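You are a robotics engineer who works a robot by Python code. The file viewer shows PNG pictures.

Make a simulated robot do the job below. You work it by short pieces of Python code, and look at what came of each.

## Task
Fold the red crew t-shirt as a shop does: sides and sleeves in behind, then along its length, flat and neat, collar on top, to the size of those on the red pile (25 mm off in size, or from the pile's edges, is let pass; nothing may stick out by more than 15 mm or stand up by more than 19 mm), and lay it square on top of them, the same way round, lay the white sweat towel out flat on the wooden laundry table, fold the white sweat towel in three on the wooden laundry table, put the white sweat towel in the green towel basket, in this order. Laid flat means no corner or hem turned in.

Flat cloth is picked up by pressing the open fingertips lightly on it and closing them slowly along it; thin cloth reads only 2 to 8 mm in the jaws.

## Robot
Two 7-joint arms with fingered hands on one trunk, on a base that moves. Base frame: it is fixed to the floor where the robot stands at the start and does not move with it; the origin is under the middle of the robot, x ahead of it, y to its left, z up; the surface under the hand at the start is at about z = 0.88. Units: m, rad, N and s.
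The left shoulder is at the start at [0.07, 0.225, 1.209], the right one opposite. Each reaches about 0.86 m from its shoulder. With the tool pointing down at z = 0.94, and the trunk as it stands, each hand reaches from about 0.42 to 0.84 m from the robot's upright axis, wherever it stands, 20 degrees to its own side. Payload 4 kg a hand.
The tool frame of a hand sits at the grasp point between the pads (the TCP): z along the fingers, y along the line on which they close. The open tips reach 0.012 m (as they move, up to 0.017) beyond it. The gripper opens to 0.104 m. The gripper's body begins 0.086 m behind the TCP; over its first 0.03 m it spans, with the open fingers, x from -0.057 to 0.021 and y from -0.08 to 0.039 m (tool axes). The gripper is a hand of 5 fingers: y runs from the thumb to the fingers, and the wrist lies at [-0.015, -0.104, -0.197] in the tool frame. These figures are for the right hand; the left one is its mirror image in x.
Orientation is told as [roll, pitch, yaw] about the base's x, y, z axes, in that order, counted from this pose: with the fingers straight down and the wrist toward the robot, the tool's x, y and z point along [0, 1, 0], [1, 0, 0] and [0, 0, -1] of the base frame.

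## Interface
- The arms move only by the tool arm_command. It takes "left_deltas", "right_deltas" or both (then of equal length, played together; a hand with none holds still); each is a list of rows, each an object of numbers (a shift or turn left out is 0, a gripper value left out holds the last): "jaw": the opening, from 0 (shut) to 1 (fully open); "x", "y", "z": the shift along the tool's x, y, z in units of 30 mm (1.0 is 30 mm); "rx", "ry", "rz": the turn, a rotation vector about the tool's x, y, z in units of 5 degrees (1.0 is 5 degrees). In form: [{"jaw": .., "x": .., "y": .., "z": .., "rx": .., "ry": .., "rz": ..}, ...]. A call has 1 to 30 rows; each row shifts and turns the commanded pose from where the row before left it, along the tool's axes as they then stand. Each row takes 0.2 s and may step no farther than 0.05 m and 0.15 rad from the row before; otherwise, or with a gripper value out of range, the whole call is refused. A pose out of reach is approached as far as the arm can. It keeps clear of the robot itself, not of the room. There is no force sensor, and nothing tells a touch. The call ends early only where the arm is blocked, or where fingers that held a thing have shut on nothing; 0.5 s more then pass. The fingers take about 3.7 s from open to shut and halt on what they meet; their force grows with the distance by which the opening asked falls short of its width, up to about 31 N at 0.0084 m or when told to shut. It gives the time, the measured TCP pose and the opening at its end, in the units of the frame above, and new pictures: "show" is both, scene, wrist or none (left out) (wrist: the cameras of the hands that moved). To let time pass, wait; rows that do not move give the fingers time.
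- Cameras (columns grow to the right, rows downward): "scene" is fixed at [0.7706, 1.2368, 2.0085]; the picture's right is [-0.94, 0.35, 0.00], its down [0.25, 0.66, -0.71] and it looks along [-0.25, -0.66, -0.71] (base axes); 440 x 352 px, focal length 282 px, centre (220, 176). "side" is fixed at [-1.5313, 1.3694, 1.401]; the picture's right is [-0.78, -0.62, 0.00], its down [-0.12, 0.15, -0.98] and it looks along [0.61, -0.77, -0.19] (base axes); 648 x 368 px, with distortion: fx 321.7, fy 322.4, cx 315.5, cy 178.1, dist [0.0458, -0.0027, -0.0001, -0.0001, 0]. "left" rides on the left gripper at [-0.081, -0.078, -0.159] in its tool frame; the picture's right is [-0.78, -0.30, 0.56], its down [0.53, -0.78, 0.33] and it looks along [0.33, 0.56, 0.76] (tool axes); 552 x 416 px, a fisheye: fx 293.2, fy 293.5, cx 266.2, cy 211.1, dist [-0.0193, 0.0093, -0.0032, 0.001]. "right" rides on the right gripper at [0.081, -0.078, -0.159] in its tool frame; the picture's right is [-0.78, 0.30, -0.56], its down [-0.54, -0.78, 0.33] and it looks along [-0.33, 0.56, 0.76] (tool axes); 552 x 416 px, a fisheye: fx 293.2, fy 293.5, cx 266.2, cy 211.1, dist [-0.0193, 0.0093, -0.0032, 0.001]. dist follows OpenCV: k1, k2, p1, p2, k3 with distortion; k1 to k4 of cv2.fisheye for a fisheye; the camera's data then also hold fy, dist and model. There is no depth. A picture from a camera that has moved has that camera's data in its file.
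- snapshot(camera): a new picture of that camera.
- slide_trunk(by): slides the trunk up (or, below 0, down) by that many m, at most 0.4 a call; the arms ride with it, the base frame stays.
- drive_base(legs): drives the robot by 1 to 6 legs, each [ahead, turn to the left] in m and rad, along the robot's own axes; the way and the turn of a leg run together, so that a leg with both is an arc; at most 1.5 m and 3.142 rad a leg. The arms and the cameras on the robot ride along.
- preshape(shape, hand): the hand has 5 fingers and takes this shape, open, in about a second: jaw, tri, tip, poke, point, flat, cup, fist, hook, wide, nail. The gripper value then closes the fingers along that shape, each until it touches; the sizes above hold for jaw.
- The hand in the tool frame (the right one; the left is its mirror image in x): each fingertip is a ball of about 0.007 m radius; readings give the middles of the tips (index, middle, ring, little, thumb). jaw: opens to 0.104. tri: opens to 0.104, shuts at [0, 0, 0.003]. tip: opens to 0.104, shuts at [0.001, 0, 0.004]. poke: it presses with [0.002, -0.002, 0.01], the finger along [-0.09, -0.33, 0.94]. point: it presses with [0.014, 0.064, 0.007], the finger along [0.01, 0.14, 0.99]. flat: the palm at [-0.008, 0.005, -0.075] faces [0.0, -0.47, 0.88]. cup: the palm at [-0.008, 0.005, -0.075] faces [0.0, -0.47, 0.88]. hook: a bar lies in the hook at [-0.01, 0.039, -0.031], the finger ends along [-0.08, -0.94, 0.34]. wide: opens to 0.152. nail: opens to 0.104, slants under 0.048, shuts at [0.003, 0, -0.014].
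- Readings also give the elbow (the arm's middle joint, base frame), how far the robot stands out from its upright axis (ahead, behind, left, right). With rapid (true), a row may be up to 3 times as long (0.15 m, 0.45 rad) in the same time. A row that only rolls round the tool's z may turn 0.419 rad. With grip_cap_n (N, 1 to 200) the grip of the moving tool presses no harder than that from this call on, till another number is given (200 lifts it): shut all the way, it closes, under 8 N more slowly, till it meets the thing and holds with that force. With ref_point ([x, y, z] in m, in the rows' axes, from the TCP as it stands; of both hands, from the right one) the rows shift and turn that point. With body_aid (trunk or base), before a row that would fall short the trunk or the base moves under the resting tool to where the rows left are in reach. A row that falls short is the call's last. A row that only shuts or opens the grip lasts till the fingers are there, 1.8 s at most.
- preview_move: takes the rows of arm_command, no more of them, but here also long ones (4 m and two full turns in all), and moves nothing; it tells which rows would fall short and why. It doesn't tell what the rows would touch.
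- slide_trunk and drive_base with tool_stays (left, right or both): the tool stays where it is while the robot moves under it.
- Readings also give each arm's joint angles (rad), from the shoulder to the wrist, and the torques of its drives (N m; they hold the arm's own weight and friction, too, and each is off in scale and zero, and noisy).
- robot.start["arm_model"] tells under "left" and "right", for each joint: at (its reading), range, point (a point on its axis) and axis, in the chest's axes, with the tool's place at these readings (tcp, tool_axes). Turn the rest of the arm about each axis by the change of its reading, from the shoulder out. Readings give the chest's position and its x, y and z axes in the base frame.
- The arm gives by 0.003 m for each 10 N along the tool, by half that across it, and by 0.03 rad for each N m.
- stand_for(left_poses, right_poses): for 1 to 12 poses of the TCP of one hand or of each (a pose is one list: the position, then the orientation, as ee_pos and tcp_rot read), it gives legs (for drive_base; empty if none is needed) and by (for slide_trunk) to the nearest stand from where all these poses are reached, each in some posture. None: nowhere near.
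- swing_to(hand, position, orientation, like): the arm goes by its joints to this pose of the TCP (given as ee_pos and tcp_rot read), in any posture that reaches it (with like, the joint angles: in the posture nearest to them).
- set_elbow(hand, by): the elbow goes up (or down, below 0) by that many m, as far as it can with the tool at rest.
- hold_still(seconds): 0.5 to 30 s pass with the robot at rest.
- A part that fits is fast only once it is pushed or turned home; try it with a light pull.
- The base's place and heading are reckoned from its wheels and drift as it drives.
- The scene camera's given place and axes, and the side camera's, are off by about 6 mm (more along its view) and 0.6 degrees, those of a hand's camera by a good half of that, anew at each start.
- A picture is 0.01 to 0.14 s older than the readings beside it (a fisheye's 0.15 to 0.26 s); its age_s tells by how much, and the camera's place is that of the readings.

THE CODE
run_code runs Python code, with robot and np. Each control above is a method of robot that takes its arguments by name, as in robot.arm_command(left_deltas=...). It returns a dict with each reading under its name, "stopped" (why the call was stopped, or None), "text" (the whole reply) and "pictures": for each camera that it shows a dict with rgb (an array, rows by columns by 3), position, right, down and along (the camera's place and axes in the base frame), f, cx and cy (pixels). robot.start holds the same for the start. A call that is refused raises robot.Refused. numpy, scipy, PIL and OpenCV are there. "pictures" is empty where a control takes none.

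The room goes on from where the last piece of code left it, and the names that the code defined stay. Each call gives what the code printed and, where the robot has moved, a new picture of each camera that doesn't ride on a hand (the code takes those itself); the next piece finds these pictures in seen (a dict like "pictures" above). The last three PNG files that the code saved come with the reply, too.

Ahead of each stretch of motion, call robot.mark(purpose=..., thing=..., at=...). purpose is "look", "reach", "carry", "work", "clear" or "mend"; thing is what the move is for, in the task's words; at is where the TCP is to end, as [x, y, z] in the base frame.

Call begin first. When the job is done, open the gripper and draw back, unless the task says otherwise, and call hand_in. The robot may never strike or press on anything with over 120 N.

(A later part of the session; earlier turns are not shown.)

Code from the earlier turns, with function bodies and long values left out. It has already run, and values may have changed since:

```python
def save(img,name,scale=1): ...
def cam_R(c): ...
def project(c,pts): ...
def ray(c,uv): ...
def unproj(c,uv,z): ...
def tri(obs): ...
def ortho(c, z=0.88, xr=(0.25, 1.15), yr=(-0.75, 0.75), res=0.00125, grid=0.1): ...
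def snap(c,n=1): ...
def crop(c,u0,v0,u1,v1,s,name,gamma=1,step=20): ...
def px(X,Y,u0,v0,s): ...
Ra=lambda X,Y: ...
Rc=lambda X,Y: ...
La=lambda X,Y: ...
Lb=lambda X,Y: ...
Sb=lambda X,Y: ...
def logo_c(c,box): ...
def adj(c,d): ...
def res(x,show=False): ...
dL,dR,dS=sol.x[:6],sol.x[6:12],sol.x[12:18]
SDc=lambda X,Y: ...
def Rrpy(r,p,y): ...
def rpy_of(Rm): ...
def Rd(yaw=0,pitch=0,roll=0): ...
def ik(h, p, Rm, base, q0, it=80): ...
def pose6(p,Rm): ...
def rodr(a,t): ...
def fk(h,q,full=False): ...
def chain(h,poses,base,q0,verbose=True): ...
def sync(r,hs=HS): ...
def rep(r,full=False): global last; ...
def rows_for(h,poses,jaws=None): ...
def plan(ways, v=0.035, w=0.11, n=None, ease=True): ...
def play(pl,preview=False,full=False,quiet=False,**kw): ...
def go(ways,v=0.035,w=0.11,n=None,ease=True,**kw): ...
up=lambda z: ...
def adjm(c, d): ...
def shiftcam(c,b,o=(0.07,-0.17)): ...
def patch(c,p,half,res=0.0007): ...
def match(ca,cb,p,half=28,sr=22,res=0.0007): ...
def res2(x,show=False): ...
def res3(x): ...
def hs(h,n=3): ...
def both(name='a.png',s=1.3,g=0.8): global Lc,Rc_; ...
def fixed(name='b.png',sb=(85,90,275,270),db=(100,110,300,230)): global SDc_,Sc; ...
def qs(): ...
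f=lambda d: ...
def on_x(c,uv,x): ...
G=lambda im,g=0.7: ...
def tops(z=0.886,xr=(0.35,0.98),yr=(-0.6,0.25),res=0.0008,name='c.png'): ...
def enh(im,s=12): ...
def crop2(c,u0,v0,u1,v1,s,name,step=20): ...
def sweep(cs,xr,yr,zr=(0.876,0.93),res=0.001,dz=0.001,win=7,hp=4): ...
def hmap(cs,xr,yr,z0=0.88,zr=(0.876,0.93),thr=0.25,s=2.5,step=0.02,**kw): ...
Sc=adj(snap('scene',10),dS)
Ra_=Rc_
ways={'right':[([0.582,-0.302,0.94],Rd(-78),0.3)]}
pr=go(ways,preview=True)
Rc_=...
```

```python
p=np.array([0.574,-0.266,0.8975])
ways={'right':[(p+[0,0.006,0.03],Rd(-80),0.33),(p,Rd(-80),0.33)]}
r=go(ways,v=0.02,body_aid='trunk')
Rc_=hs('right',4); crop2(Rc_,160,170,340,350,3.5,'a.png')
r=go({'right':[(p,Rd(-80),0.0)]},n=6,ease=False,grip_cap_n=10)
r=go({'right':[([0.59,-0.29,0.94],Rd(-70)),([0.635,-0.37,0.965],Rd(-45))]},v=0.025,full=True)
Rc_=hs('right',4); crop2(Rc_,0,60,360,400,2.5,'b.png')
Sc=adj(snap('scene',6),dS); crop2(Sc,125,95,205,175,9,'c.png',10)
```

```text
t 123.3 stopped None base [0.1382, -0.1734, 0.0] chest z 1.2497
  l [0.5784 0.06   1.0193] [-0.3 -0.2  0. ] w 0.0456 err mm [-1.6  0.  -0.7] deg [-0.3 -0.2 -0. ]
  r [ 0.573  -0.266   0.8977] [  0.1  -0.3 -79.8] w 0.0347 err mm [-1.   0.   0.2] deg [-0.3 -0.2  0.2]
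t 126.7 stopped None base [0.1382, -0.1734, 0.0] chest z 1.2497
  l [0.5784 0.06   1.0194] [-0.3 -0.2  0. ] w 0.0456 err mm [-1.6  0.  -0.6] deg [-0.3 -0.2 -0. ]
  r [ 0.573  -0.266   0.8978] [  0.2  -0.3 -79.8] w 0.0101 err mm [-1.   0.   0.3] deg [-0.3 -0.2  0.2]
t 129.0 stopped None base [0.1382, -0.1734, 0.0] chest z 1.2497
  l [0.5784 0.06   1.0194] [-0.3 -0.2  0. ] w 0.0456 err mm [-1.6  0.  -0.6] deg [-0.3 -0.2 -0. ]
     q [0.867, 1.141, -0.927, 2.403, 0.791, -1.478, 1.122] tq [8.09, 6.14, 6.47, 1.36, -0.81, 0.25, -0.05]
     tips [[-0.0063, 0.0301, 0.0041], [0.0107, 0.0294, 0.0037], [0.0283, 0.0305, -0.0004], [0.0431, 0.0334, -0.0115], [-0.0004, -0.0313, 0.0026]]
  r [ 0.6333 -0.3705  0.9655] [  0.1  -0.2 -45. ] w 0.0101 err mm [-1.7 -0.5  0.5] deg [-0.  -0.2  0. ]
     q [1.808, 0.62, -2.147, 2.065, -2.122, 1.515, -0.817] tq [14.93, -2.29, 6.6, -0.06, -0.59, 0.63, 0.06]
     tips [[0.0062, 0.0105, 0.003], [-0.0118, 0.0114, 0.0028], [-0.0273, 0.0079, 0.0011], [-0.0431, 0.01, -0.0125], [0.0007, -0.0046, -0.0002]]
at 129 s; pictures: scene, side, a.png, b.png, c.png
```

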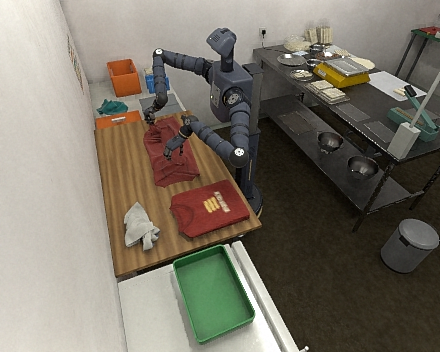

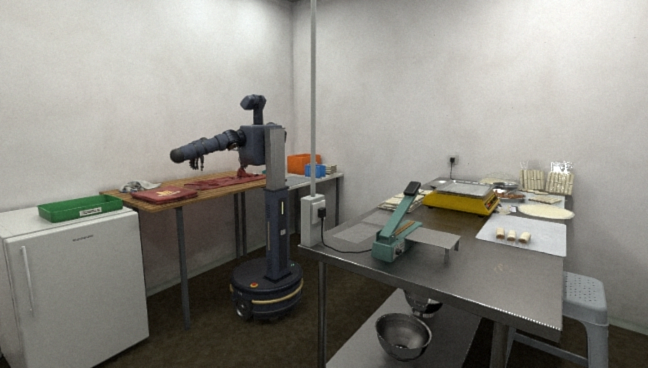

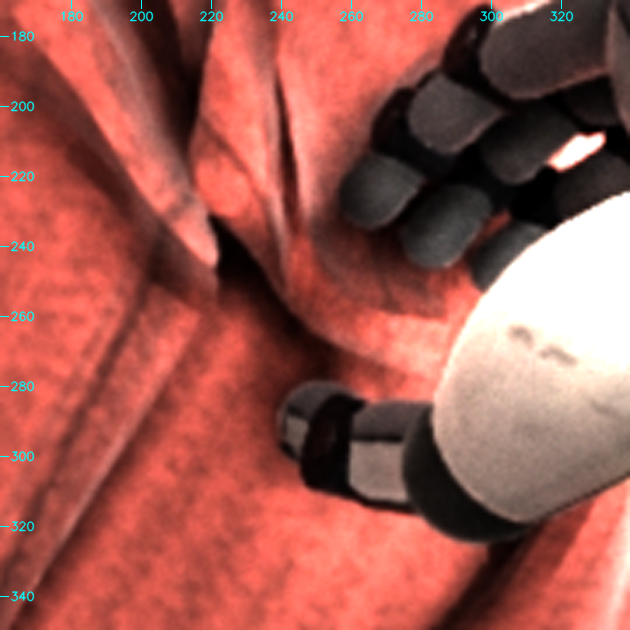

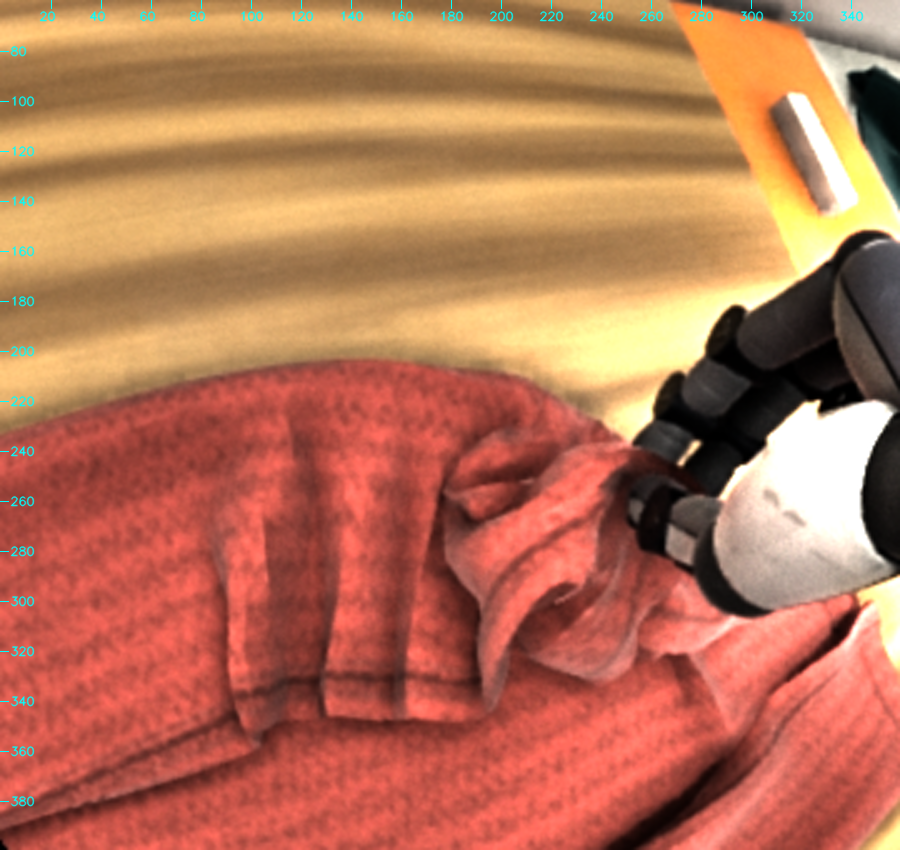

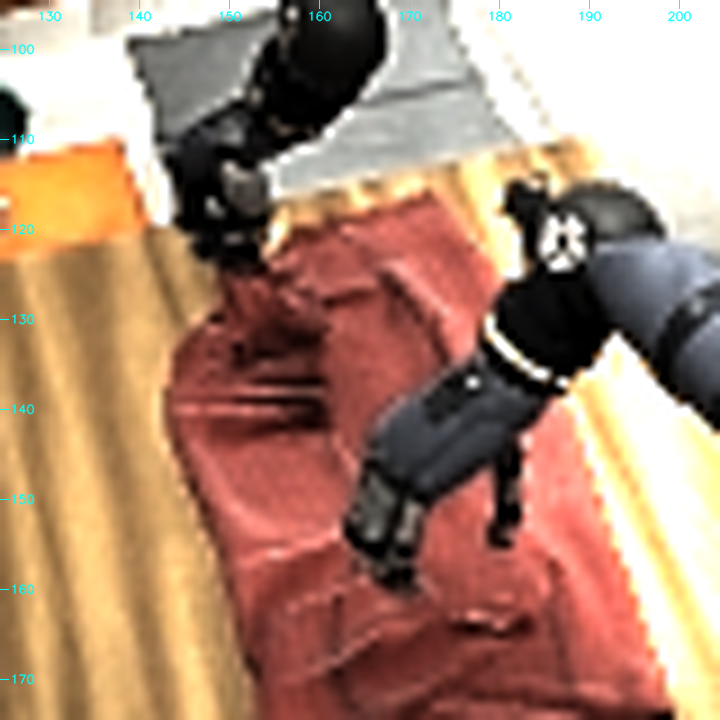

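```python
r=go({'right':[([0.71,-0.47,0.965],Rd(-15)),([0.775,-0.512,0.93],Rd(0))]},v=0.02,full=True)
both(); fixed(); tops()
```

```text
t 132.1 stopped None base [0.1382, -0.1734, 0.0] chest z 1.2497
  l [0.5784 0.0602 1.0193] [-0.3 -0.2  0. ] w 0.0456 err mm [-1.6  0.2 -0.7] deg [-0.3 -0.2 -0. ]
     q [0.867, 1.141, -0.927, 2.403, 0.791, -1.478, 1.124] tq [8.1, 6.84, 6.67, 1.32, -0.78, 0.29, -0.04]
     tips [[-0.0063, 0.0301, 0.0041], [0.0107, 0.0294, 0.0037], [0.0283, 0.0305, -0.0004], [0.0431, 0.0334, -0.0115], [-0.0004, -0.0313, 0.0026]]
  r [ 0.7732 -0.5122  0.9316] [ 0.1 -0.3  0. ] w 0.0101 err mm [-1.8 -0.2  1.6] deg [ 0.1 -0.3  0. ]
     q [1.684, 0.935, -2.124, 1.511, -2.032, 0.611, -2.224] tq [16.51, -1.39, 7.76, -0.92, -0.49, -0.31, 0.03]
     tips [[0.0062, 0.0105, 0.003], [-0.0118, 0.0114, 0.0028], [-0.0273, 0.0079, 0.0011], [-0.0431, 0.01, -0.0125], [0.0007, -0.0046, -0.0002]]
at 133 s; pictures: scene, side, a.png, b.png, c.png
```

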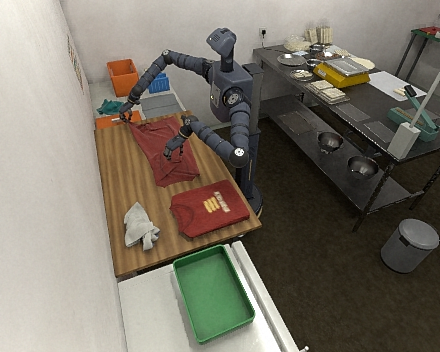

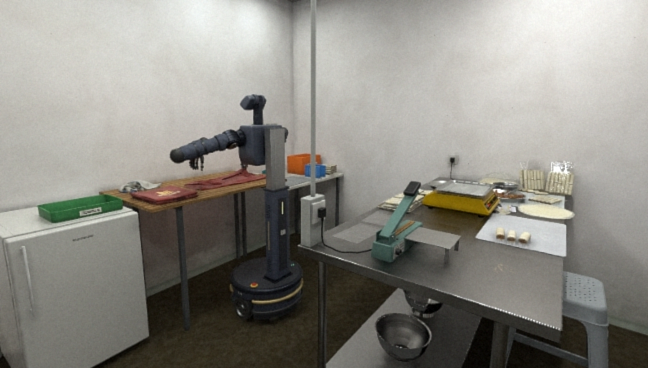

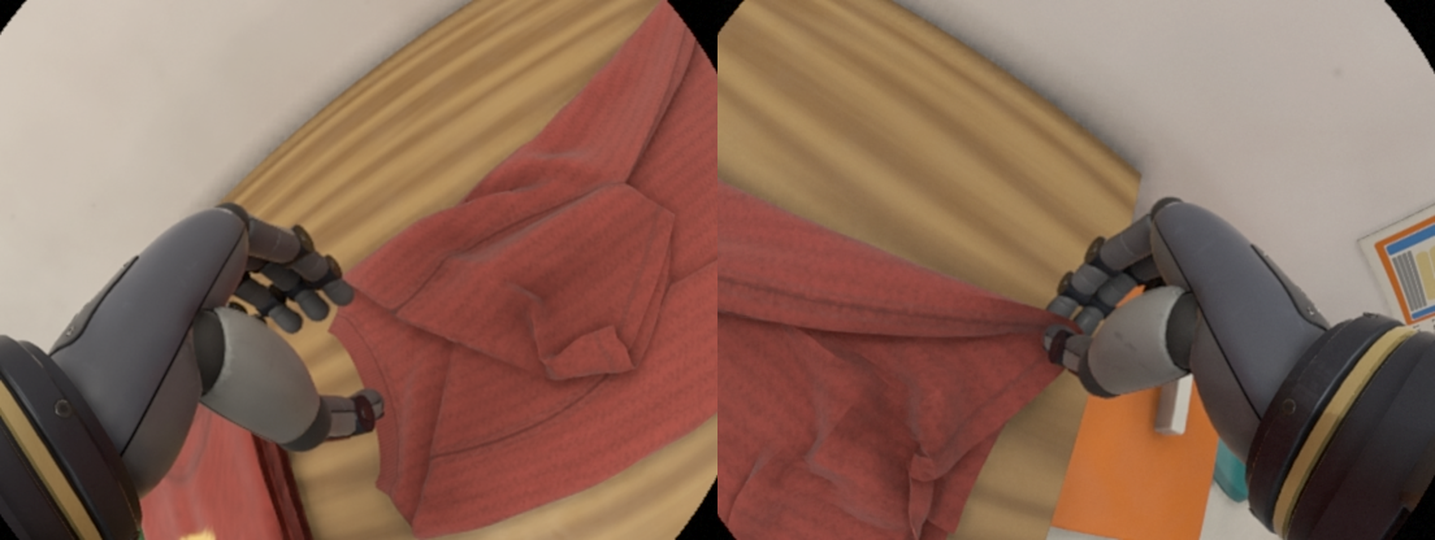

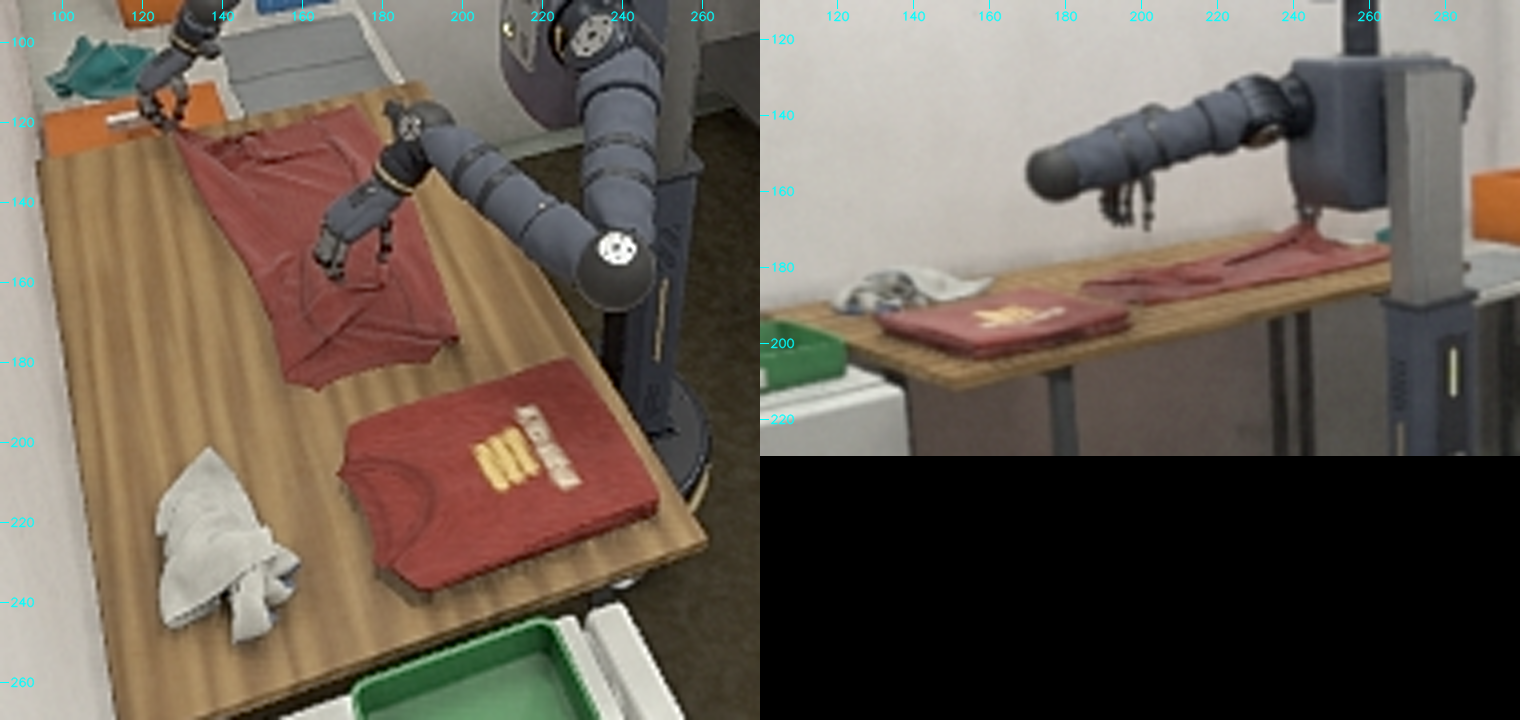

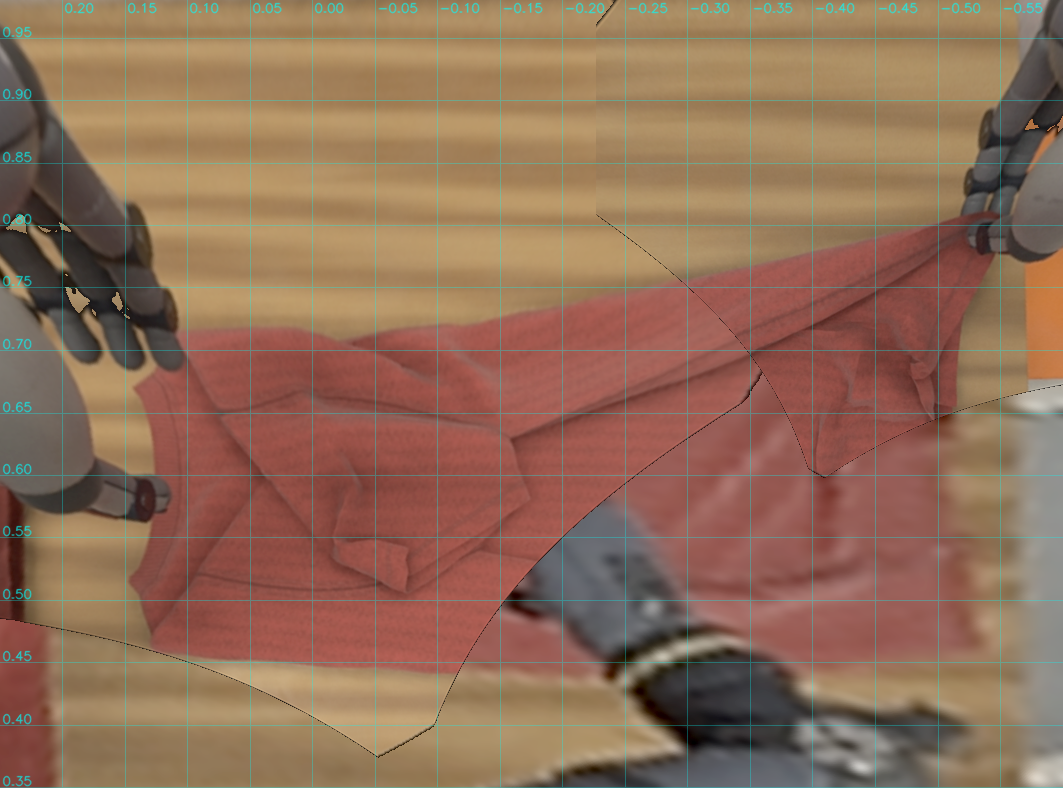

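```python
r=go({'right':[([0.812,-0.514,0.912],Rd(0))]},v=0.012)
both(); Sc=adj(snap('scene',6),dS); tops(); crop2(Sc,120,100,200,165,10,'b.png',10)
```

```text
t 134.0 stopped None base [0.1382, -0.1734, 0.0] chest z 1.2497
  l [0.5785 0.06   1.0193] [-0.3 -0.2  0. ] w 0.0456 err mm [-1.5  0.  -0.7] deg [-0.3 -0.2 -0. ]
  r [ 0.8101 -0.5138  0.9131] [ 0.2 -0.3  0. ] w 0.0101 err mm [-1.9  0.2  1.1] deg [ 0.2 -0.3  0. ]
at 134 s; pictures: scene, side, a.png, c.png, b.png
```

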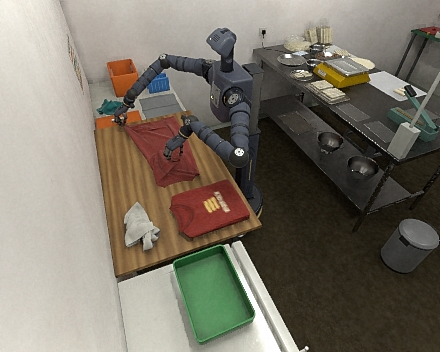

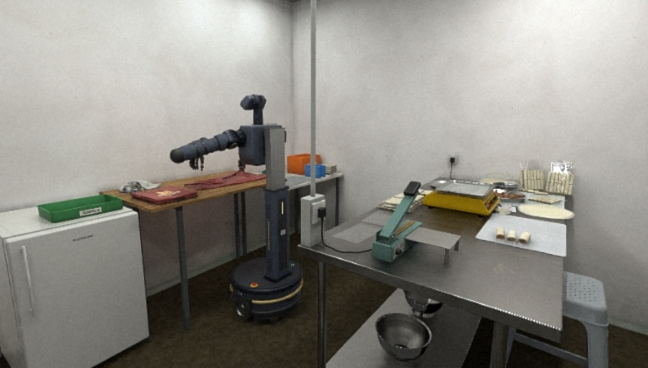

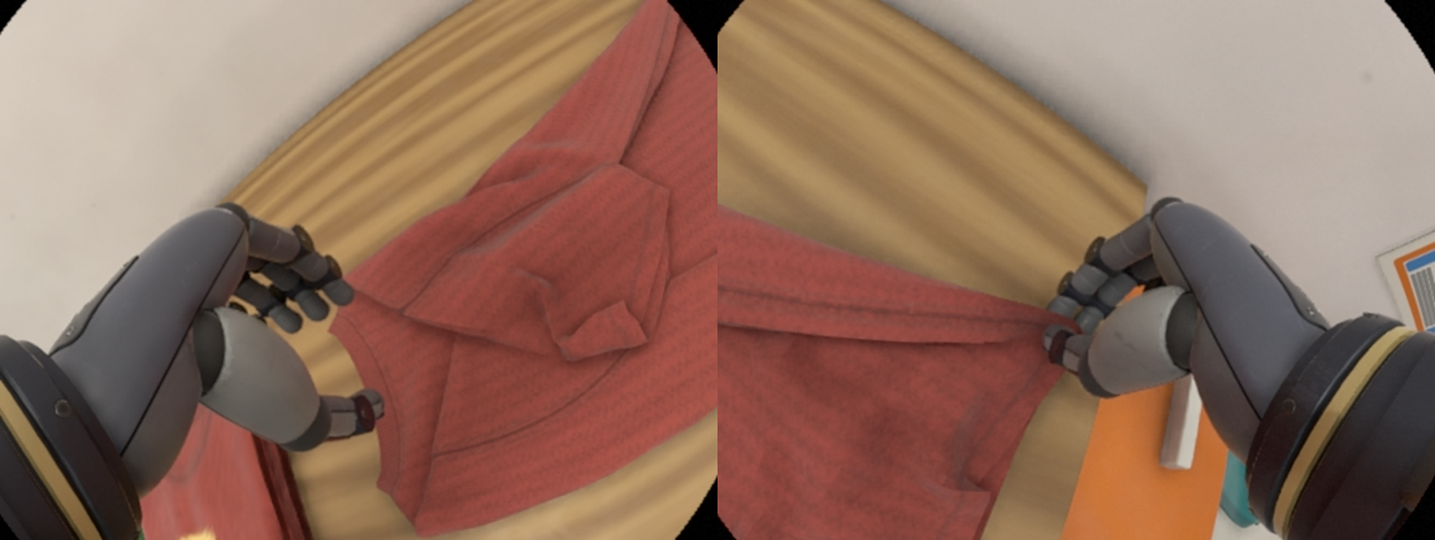

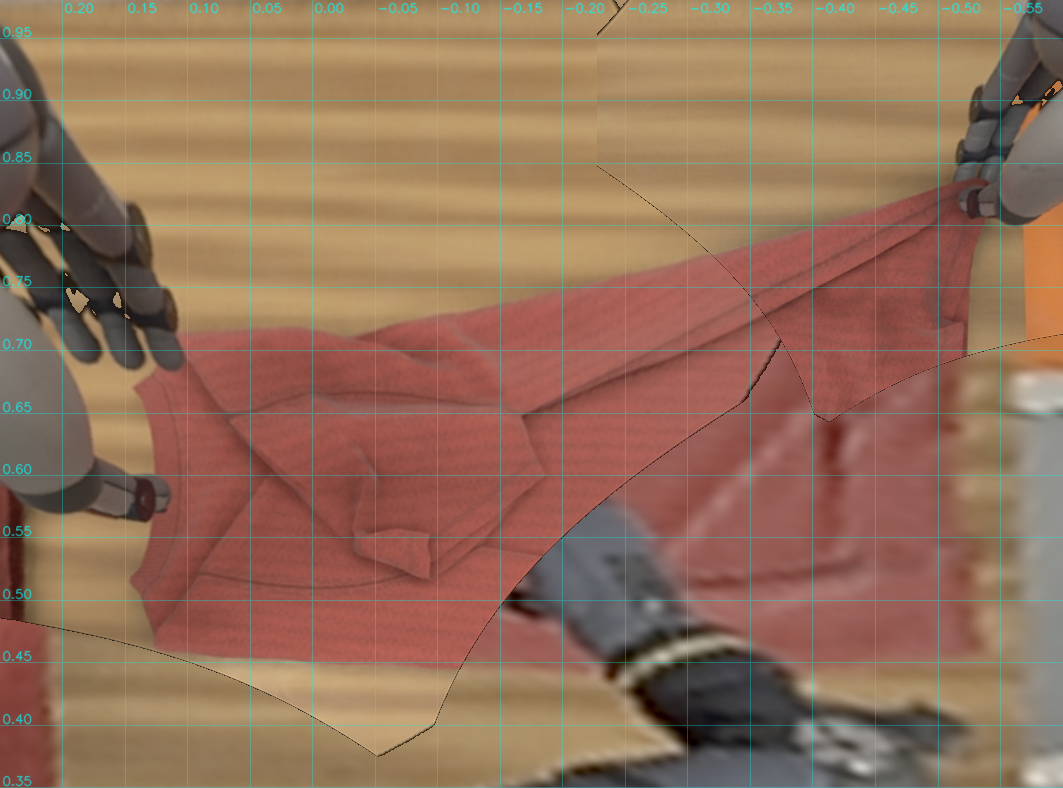

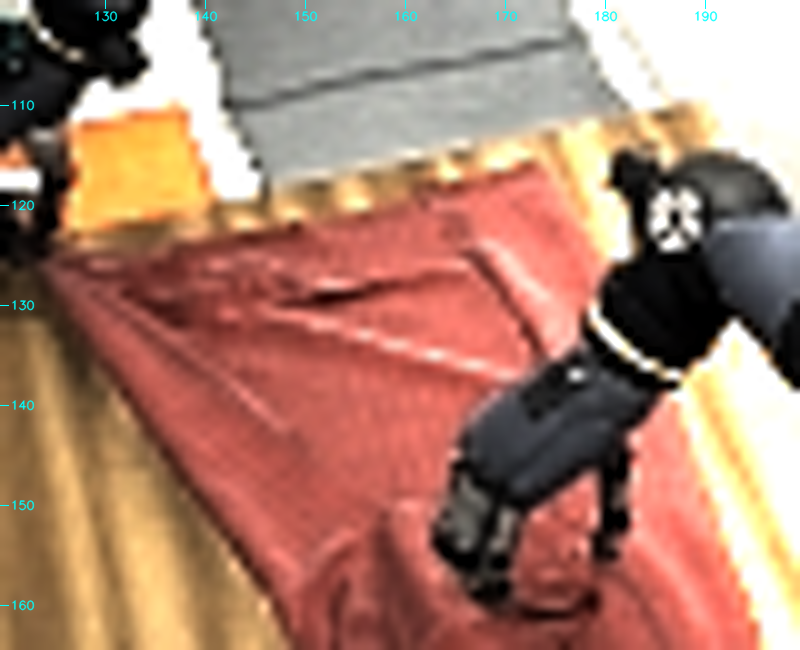

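```python
robot.mark(purpose='work',thing='red crew t-shirt',at=[0.63,-0.515,0.91])
r=go({'right':[([0.775,-0.52,0.955],Rd(0)),([0.72,-0.524,0.972],Rd(0)),([0.66,-0.522,0.945],Rd(0)),([0.632,-0.518,0.912],Rd(0,-10))]},v=0.016)
both(); Sc=adj(snap('scene',6),dS); tops(); crop2(Sc,120,100,200,165,10,'b.png',10)
```

```text
t 138.0 stopped None base [0.1382, -0.1734, 0.0] chest z 1.2496
  l [0.5783 0.0599 1.0195] [-0.3 -0.2  0. ] w 0.0456 err mm [-1.7 -0.1 -0.5] deg [-0.3 -0.2 -0. ]
  r [ 0.63   -0.5174  0.9139] [  0.3 -10.1  -0.2] w 0.0101 err mm [-2.   0.6  1.9] deg [ 0.3 -0.1 -0.1]
at 138 s; pictures: scene, side, a.png, c.png, b.png
```

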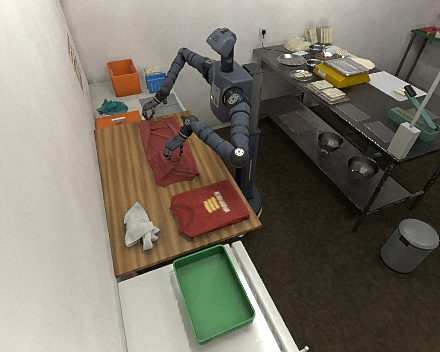

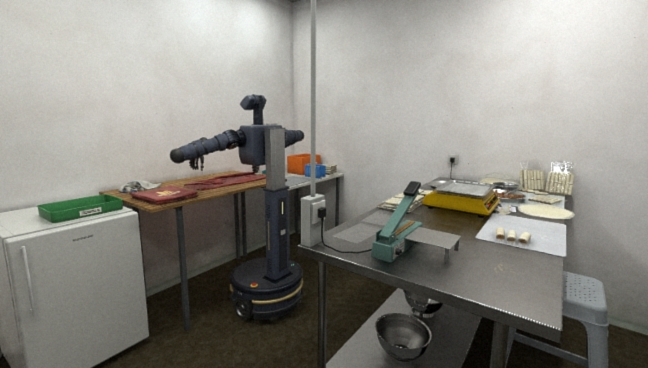

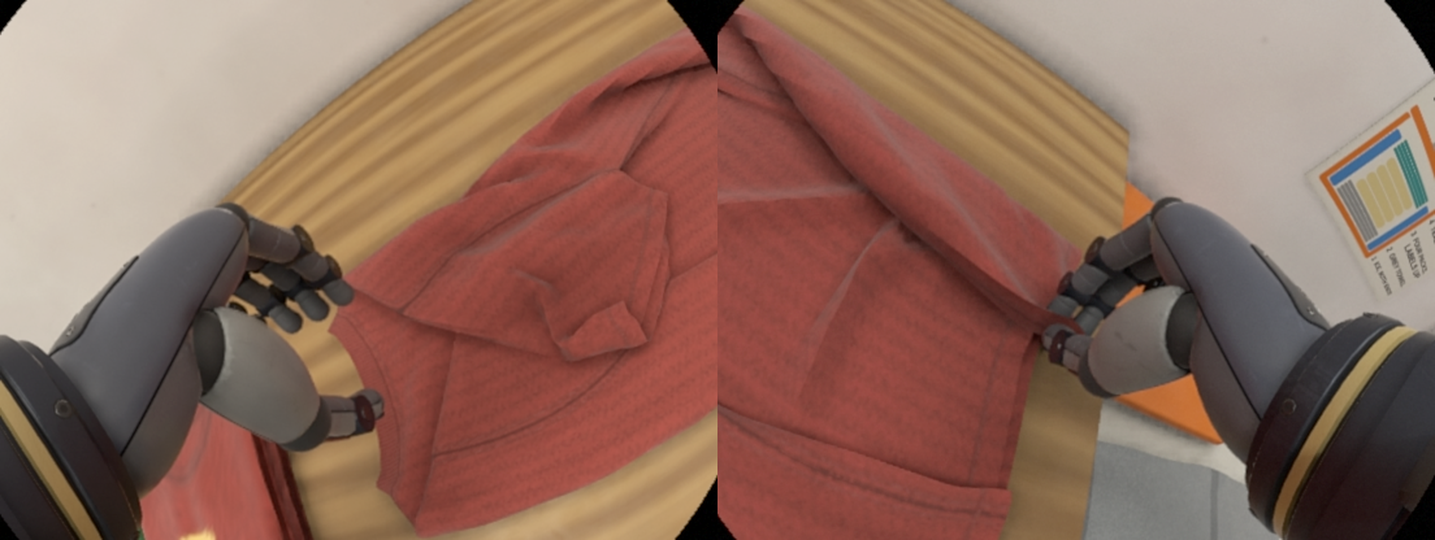

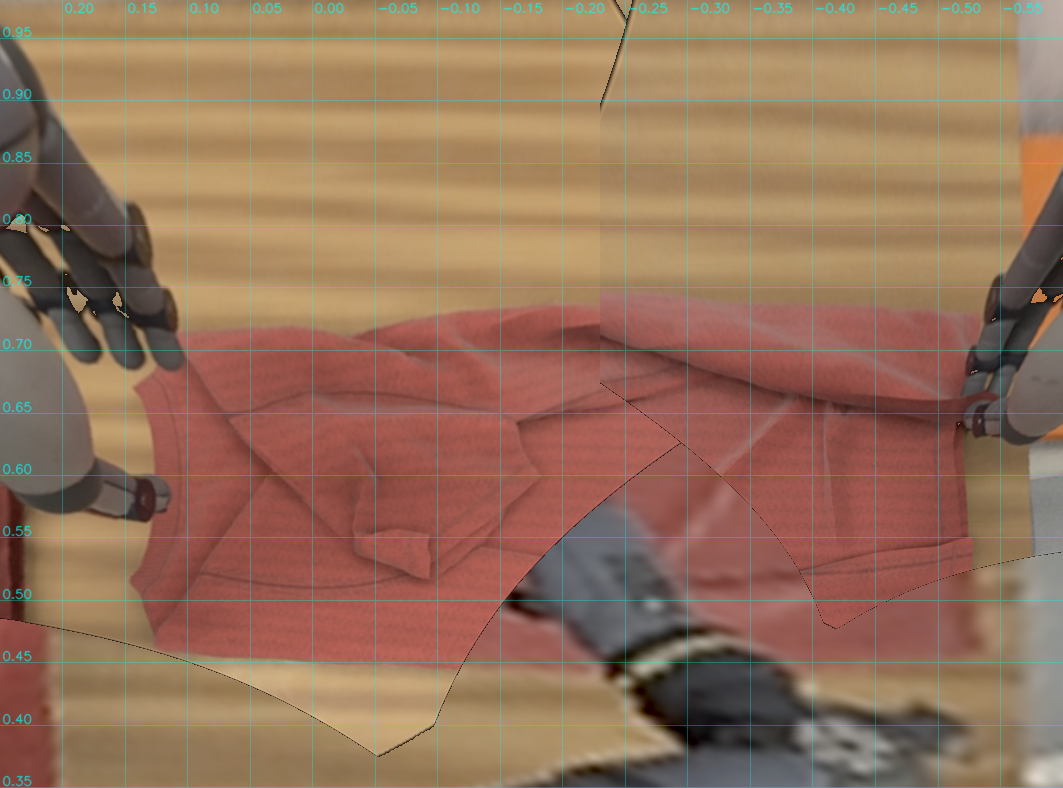

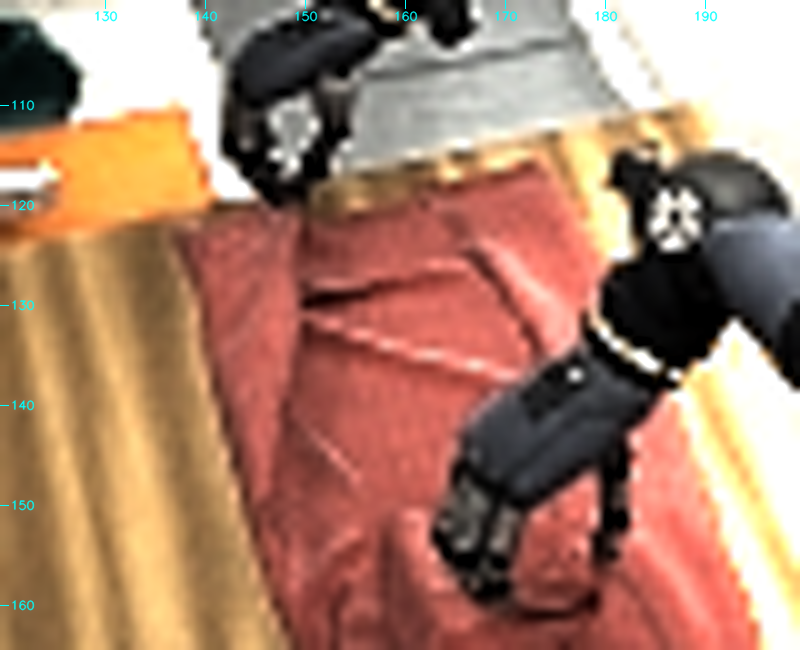

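```python
robot.mark(purpose='mend',thing='red crew t-shirt',at=[0.533,-0.074,0.90])
p=np.array([0.534,-0.074,0.8995])
ways={'left':[(p+[0,0.005,0.04],Rd(-10,3),0.32),(p,Rd(-10,3),0.32)]}
pr=go(ways,preview=True)
if 'every row is in reach' in pr['text']:
    r=go(ways,v=0.025)
    Lc=hs('left',4); crop2(Lc,190,160,400,360,3.2,'b.png')
    r=go({'left':[(p,Rd(-10,3),0.0)]},n=6,ease=False,grip_cap_n=10)
    ways={'left':[([0.545,-0.055,0.95],Rd(-5,5)),([0.555,-0.012,0.975],Rd(5,8))],'right':[([0.65,-0.519,0.935],Rd(0,-5)),([0.665,-0.52,0.955],Rd(0,0))]}
    r=go(ways,v=0.015,full=True)
    both(); Sc=adj(snap('scene',6),dS); tops()
```

```text
8 rows: every row is in reach
left fingertips at the last pose, as now bent (base frame): [[0.561, -0.086, 0.894], [0.564, -0.069, 0.894], [0.567, -0.052, 0.898], [0.573, -0.038, 0.91], [0.502, -0.069, 0.898]]
t 140.4 stopped None base [0.1382, -0.1734, 0.0] chest z 1.2492
  l [ 0.5321 -0.0742  0.8992] [-0.1  2.8 -9.9] w 0.0335 err mm [-1.9 -0.2 -0.3] deg [-0.1 -0.2  0.1]
  r [ 0.6303 -0.5177  0.9134] [  0.2 -10.1  -0.2] w 0.0101 err mm [-1.7  0.3  1.4] deg [ 0.2 -0.1 -0.1]
t 143.0 stopped None base [0.1382, -0.1734, 0.0] chest z 1.2492
  l [ 0.5322 -0.0743  0.8992] [-0.2  2.8 -9.9] w 0.0148 err mm [-1.8 -0.3 -0.3] deg [-0.2 -0.2  0.1]
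  r [ 0.6303 -0.5177  0.9133] [  0.2 -10.1  -0.2] w 0.0101 err mm [-1.7  0.3  1.3] deg [ 0.2 -0.1 -0.1]
t 145.6 stopped None base [0.1382, -0.1734, 0.0] chest z 1.2505
  l [ 0.5534 -0.0124  0.9743] [0.  7.7 5.1] w 0.0105 err mm [-1.6 -0.4 -0.7] deg [ 0.  -0.3  0.1]
     q [0.845, 0.822, -1.04, 2.358, 0.682, -1.763, 1.311] tq [9.05, 4.06, 6.07, 2.47, -0.83, -0.03, -0.01]
     tips [[-0.0051, 0.0118, 0.0027], [0.011, 0.0117, 0.0032], [0.0274, 0.0094, 0.0003], [0.0426, 0.0109, -0.012], [-0.0009, -0.0023, 0.0003]]
  r [ 0.6632 -0.5203  0.9562] [-0.1 -0.3 -0.2] w 0.0101 err mm [-1.8 -0.3  1.2] deg [-0.1 -0.3 -0.2]
     q [1.752, 1.267, -2.101, 1.965, -2.25, 0.787, -2.108] tq [11.6, -3.46, 8.22, 0.28, -0.57, -0.27, 0.08]
     tips [[0.0062, 0.0105, 0.003], [-0.0118, 0.0114, 0.0028], [-0.0273, 0.0079, 0.0011], [-0.0431, 0.01, -0.0125], [0.0007, -0.0046, -0.0002]]
at 146 s; pictures: scene, side, b.png, a.png, c.png
```

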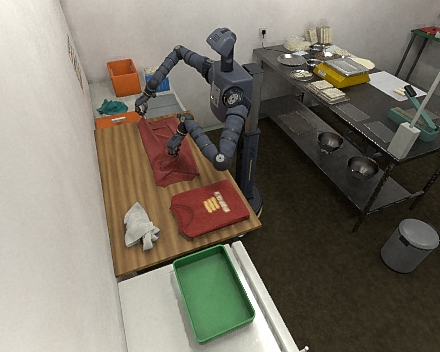

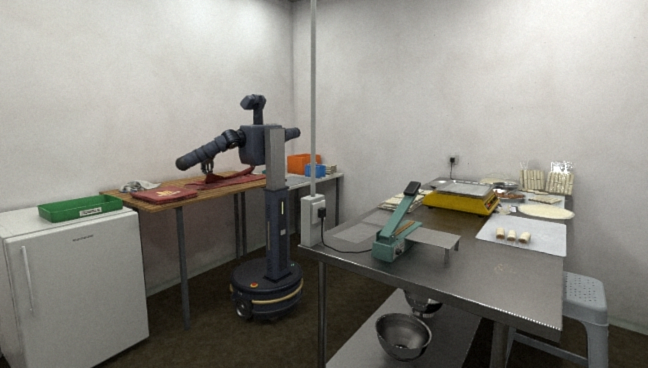

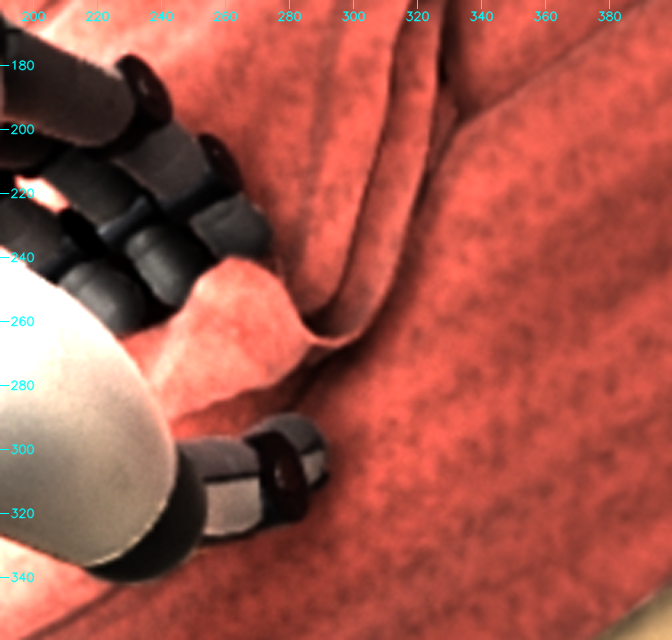

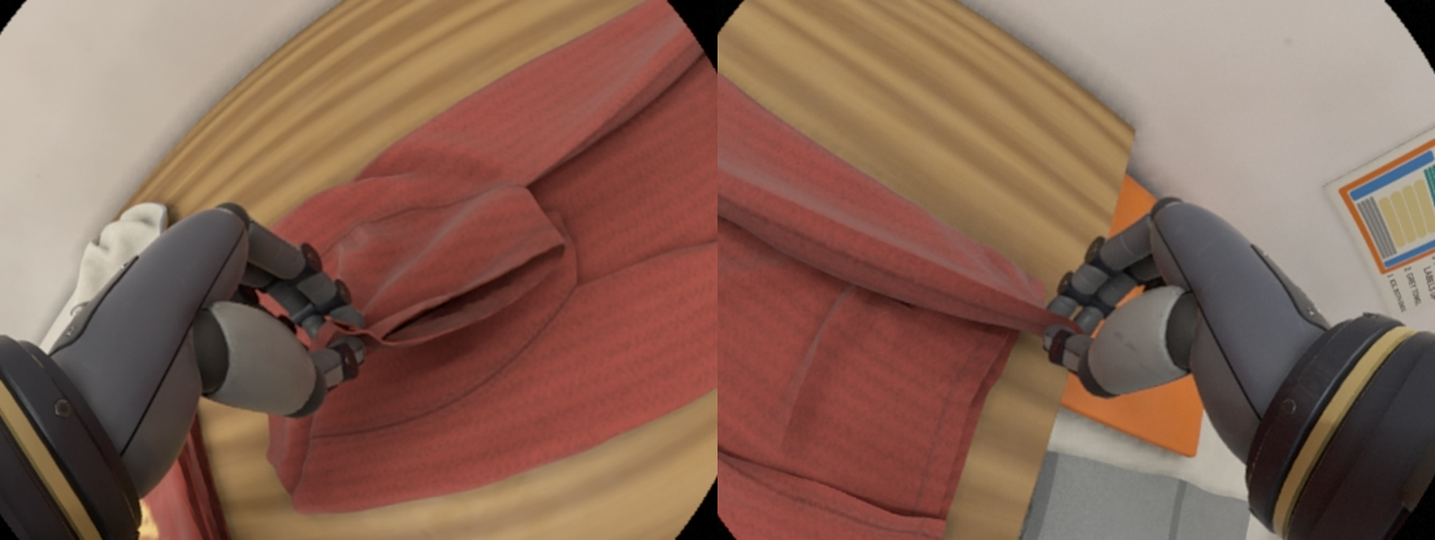

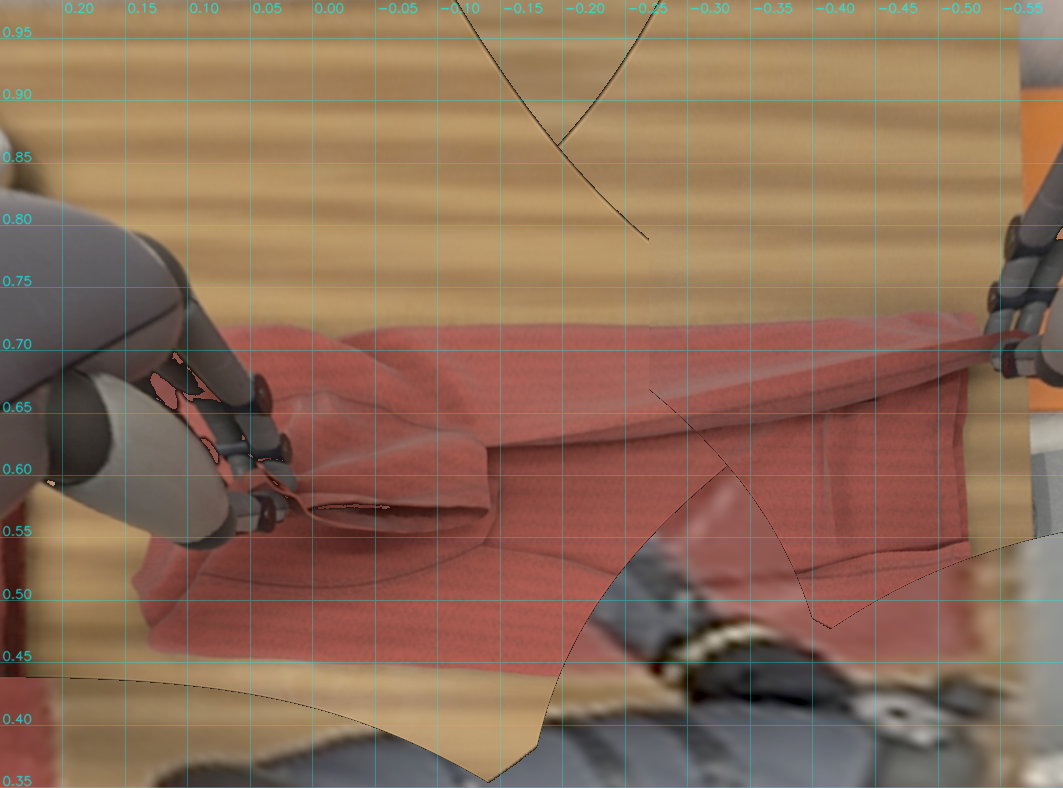

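```python
robot.mark(purpose='work',thing='red crew t-shirt',at=[0.512,-0.012,0.912])
ways={'left':[([0.528,-0.008,0.94],Rd(5,10)),([0.512,-0.010,0.912],Rd(5,12))],'right':[([0.636,-0.521,0.93],Rd(0,-8)),([0.622,-0.520,0.908],Rd(0,-14))]}
r=go(ways,v=0.012,quiet=True)
robot.mark(purpose='clear',thing='red crew t-shirt',at=[0.56,0.0,1.02])
ways={'left':[([0.500,-0.010,0.916],Rd(5,12),0.3),([0.50,0.0,0.96],Rd(5,12),0.4),([0.56,0.03,1.03],Rd(0,3),0.4)],
      'right':[([0.608,-0.520,0.910],Rd(0,-14),0.3),([0.603,-0.528,0.955],Rd(0,-10),0.4),([0.60,-0.52,1.0],Rd(0,0),0.4)]}
r=go(ways,v=0.02)
both(); Sc=adj(snap('scene',6),dS); tops(); crop2(Sc,125,105,215,195,9,'b.png',10)
```

```text
t 152.9 stopped None base [0.1382, -0.1734, 0.0] chest z 1.2497
  l [0.5079 0.0074 0.9828] [-0.3  9.6  3.7] w 0.0394 err mm [-52.1 -22.6 -47.2] deg [-0.5  6.6  3.8]
  r [ 0.6    -0.5279  0.98  ] [-0.2 -6.1 -0.2] w 0.0402 err mm [  0.   -7.9 -20. ] deg [-0.2 -6.1 -0.2]
at 153 s; pictures: scene, side, a.png, c.png, b.png
```

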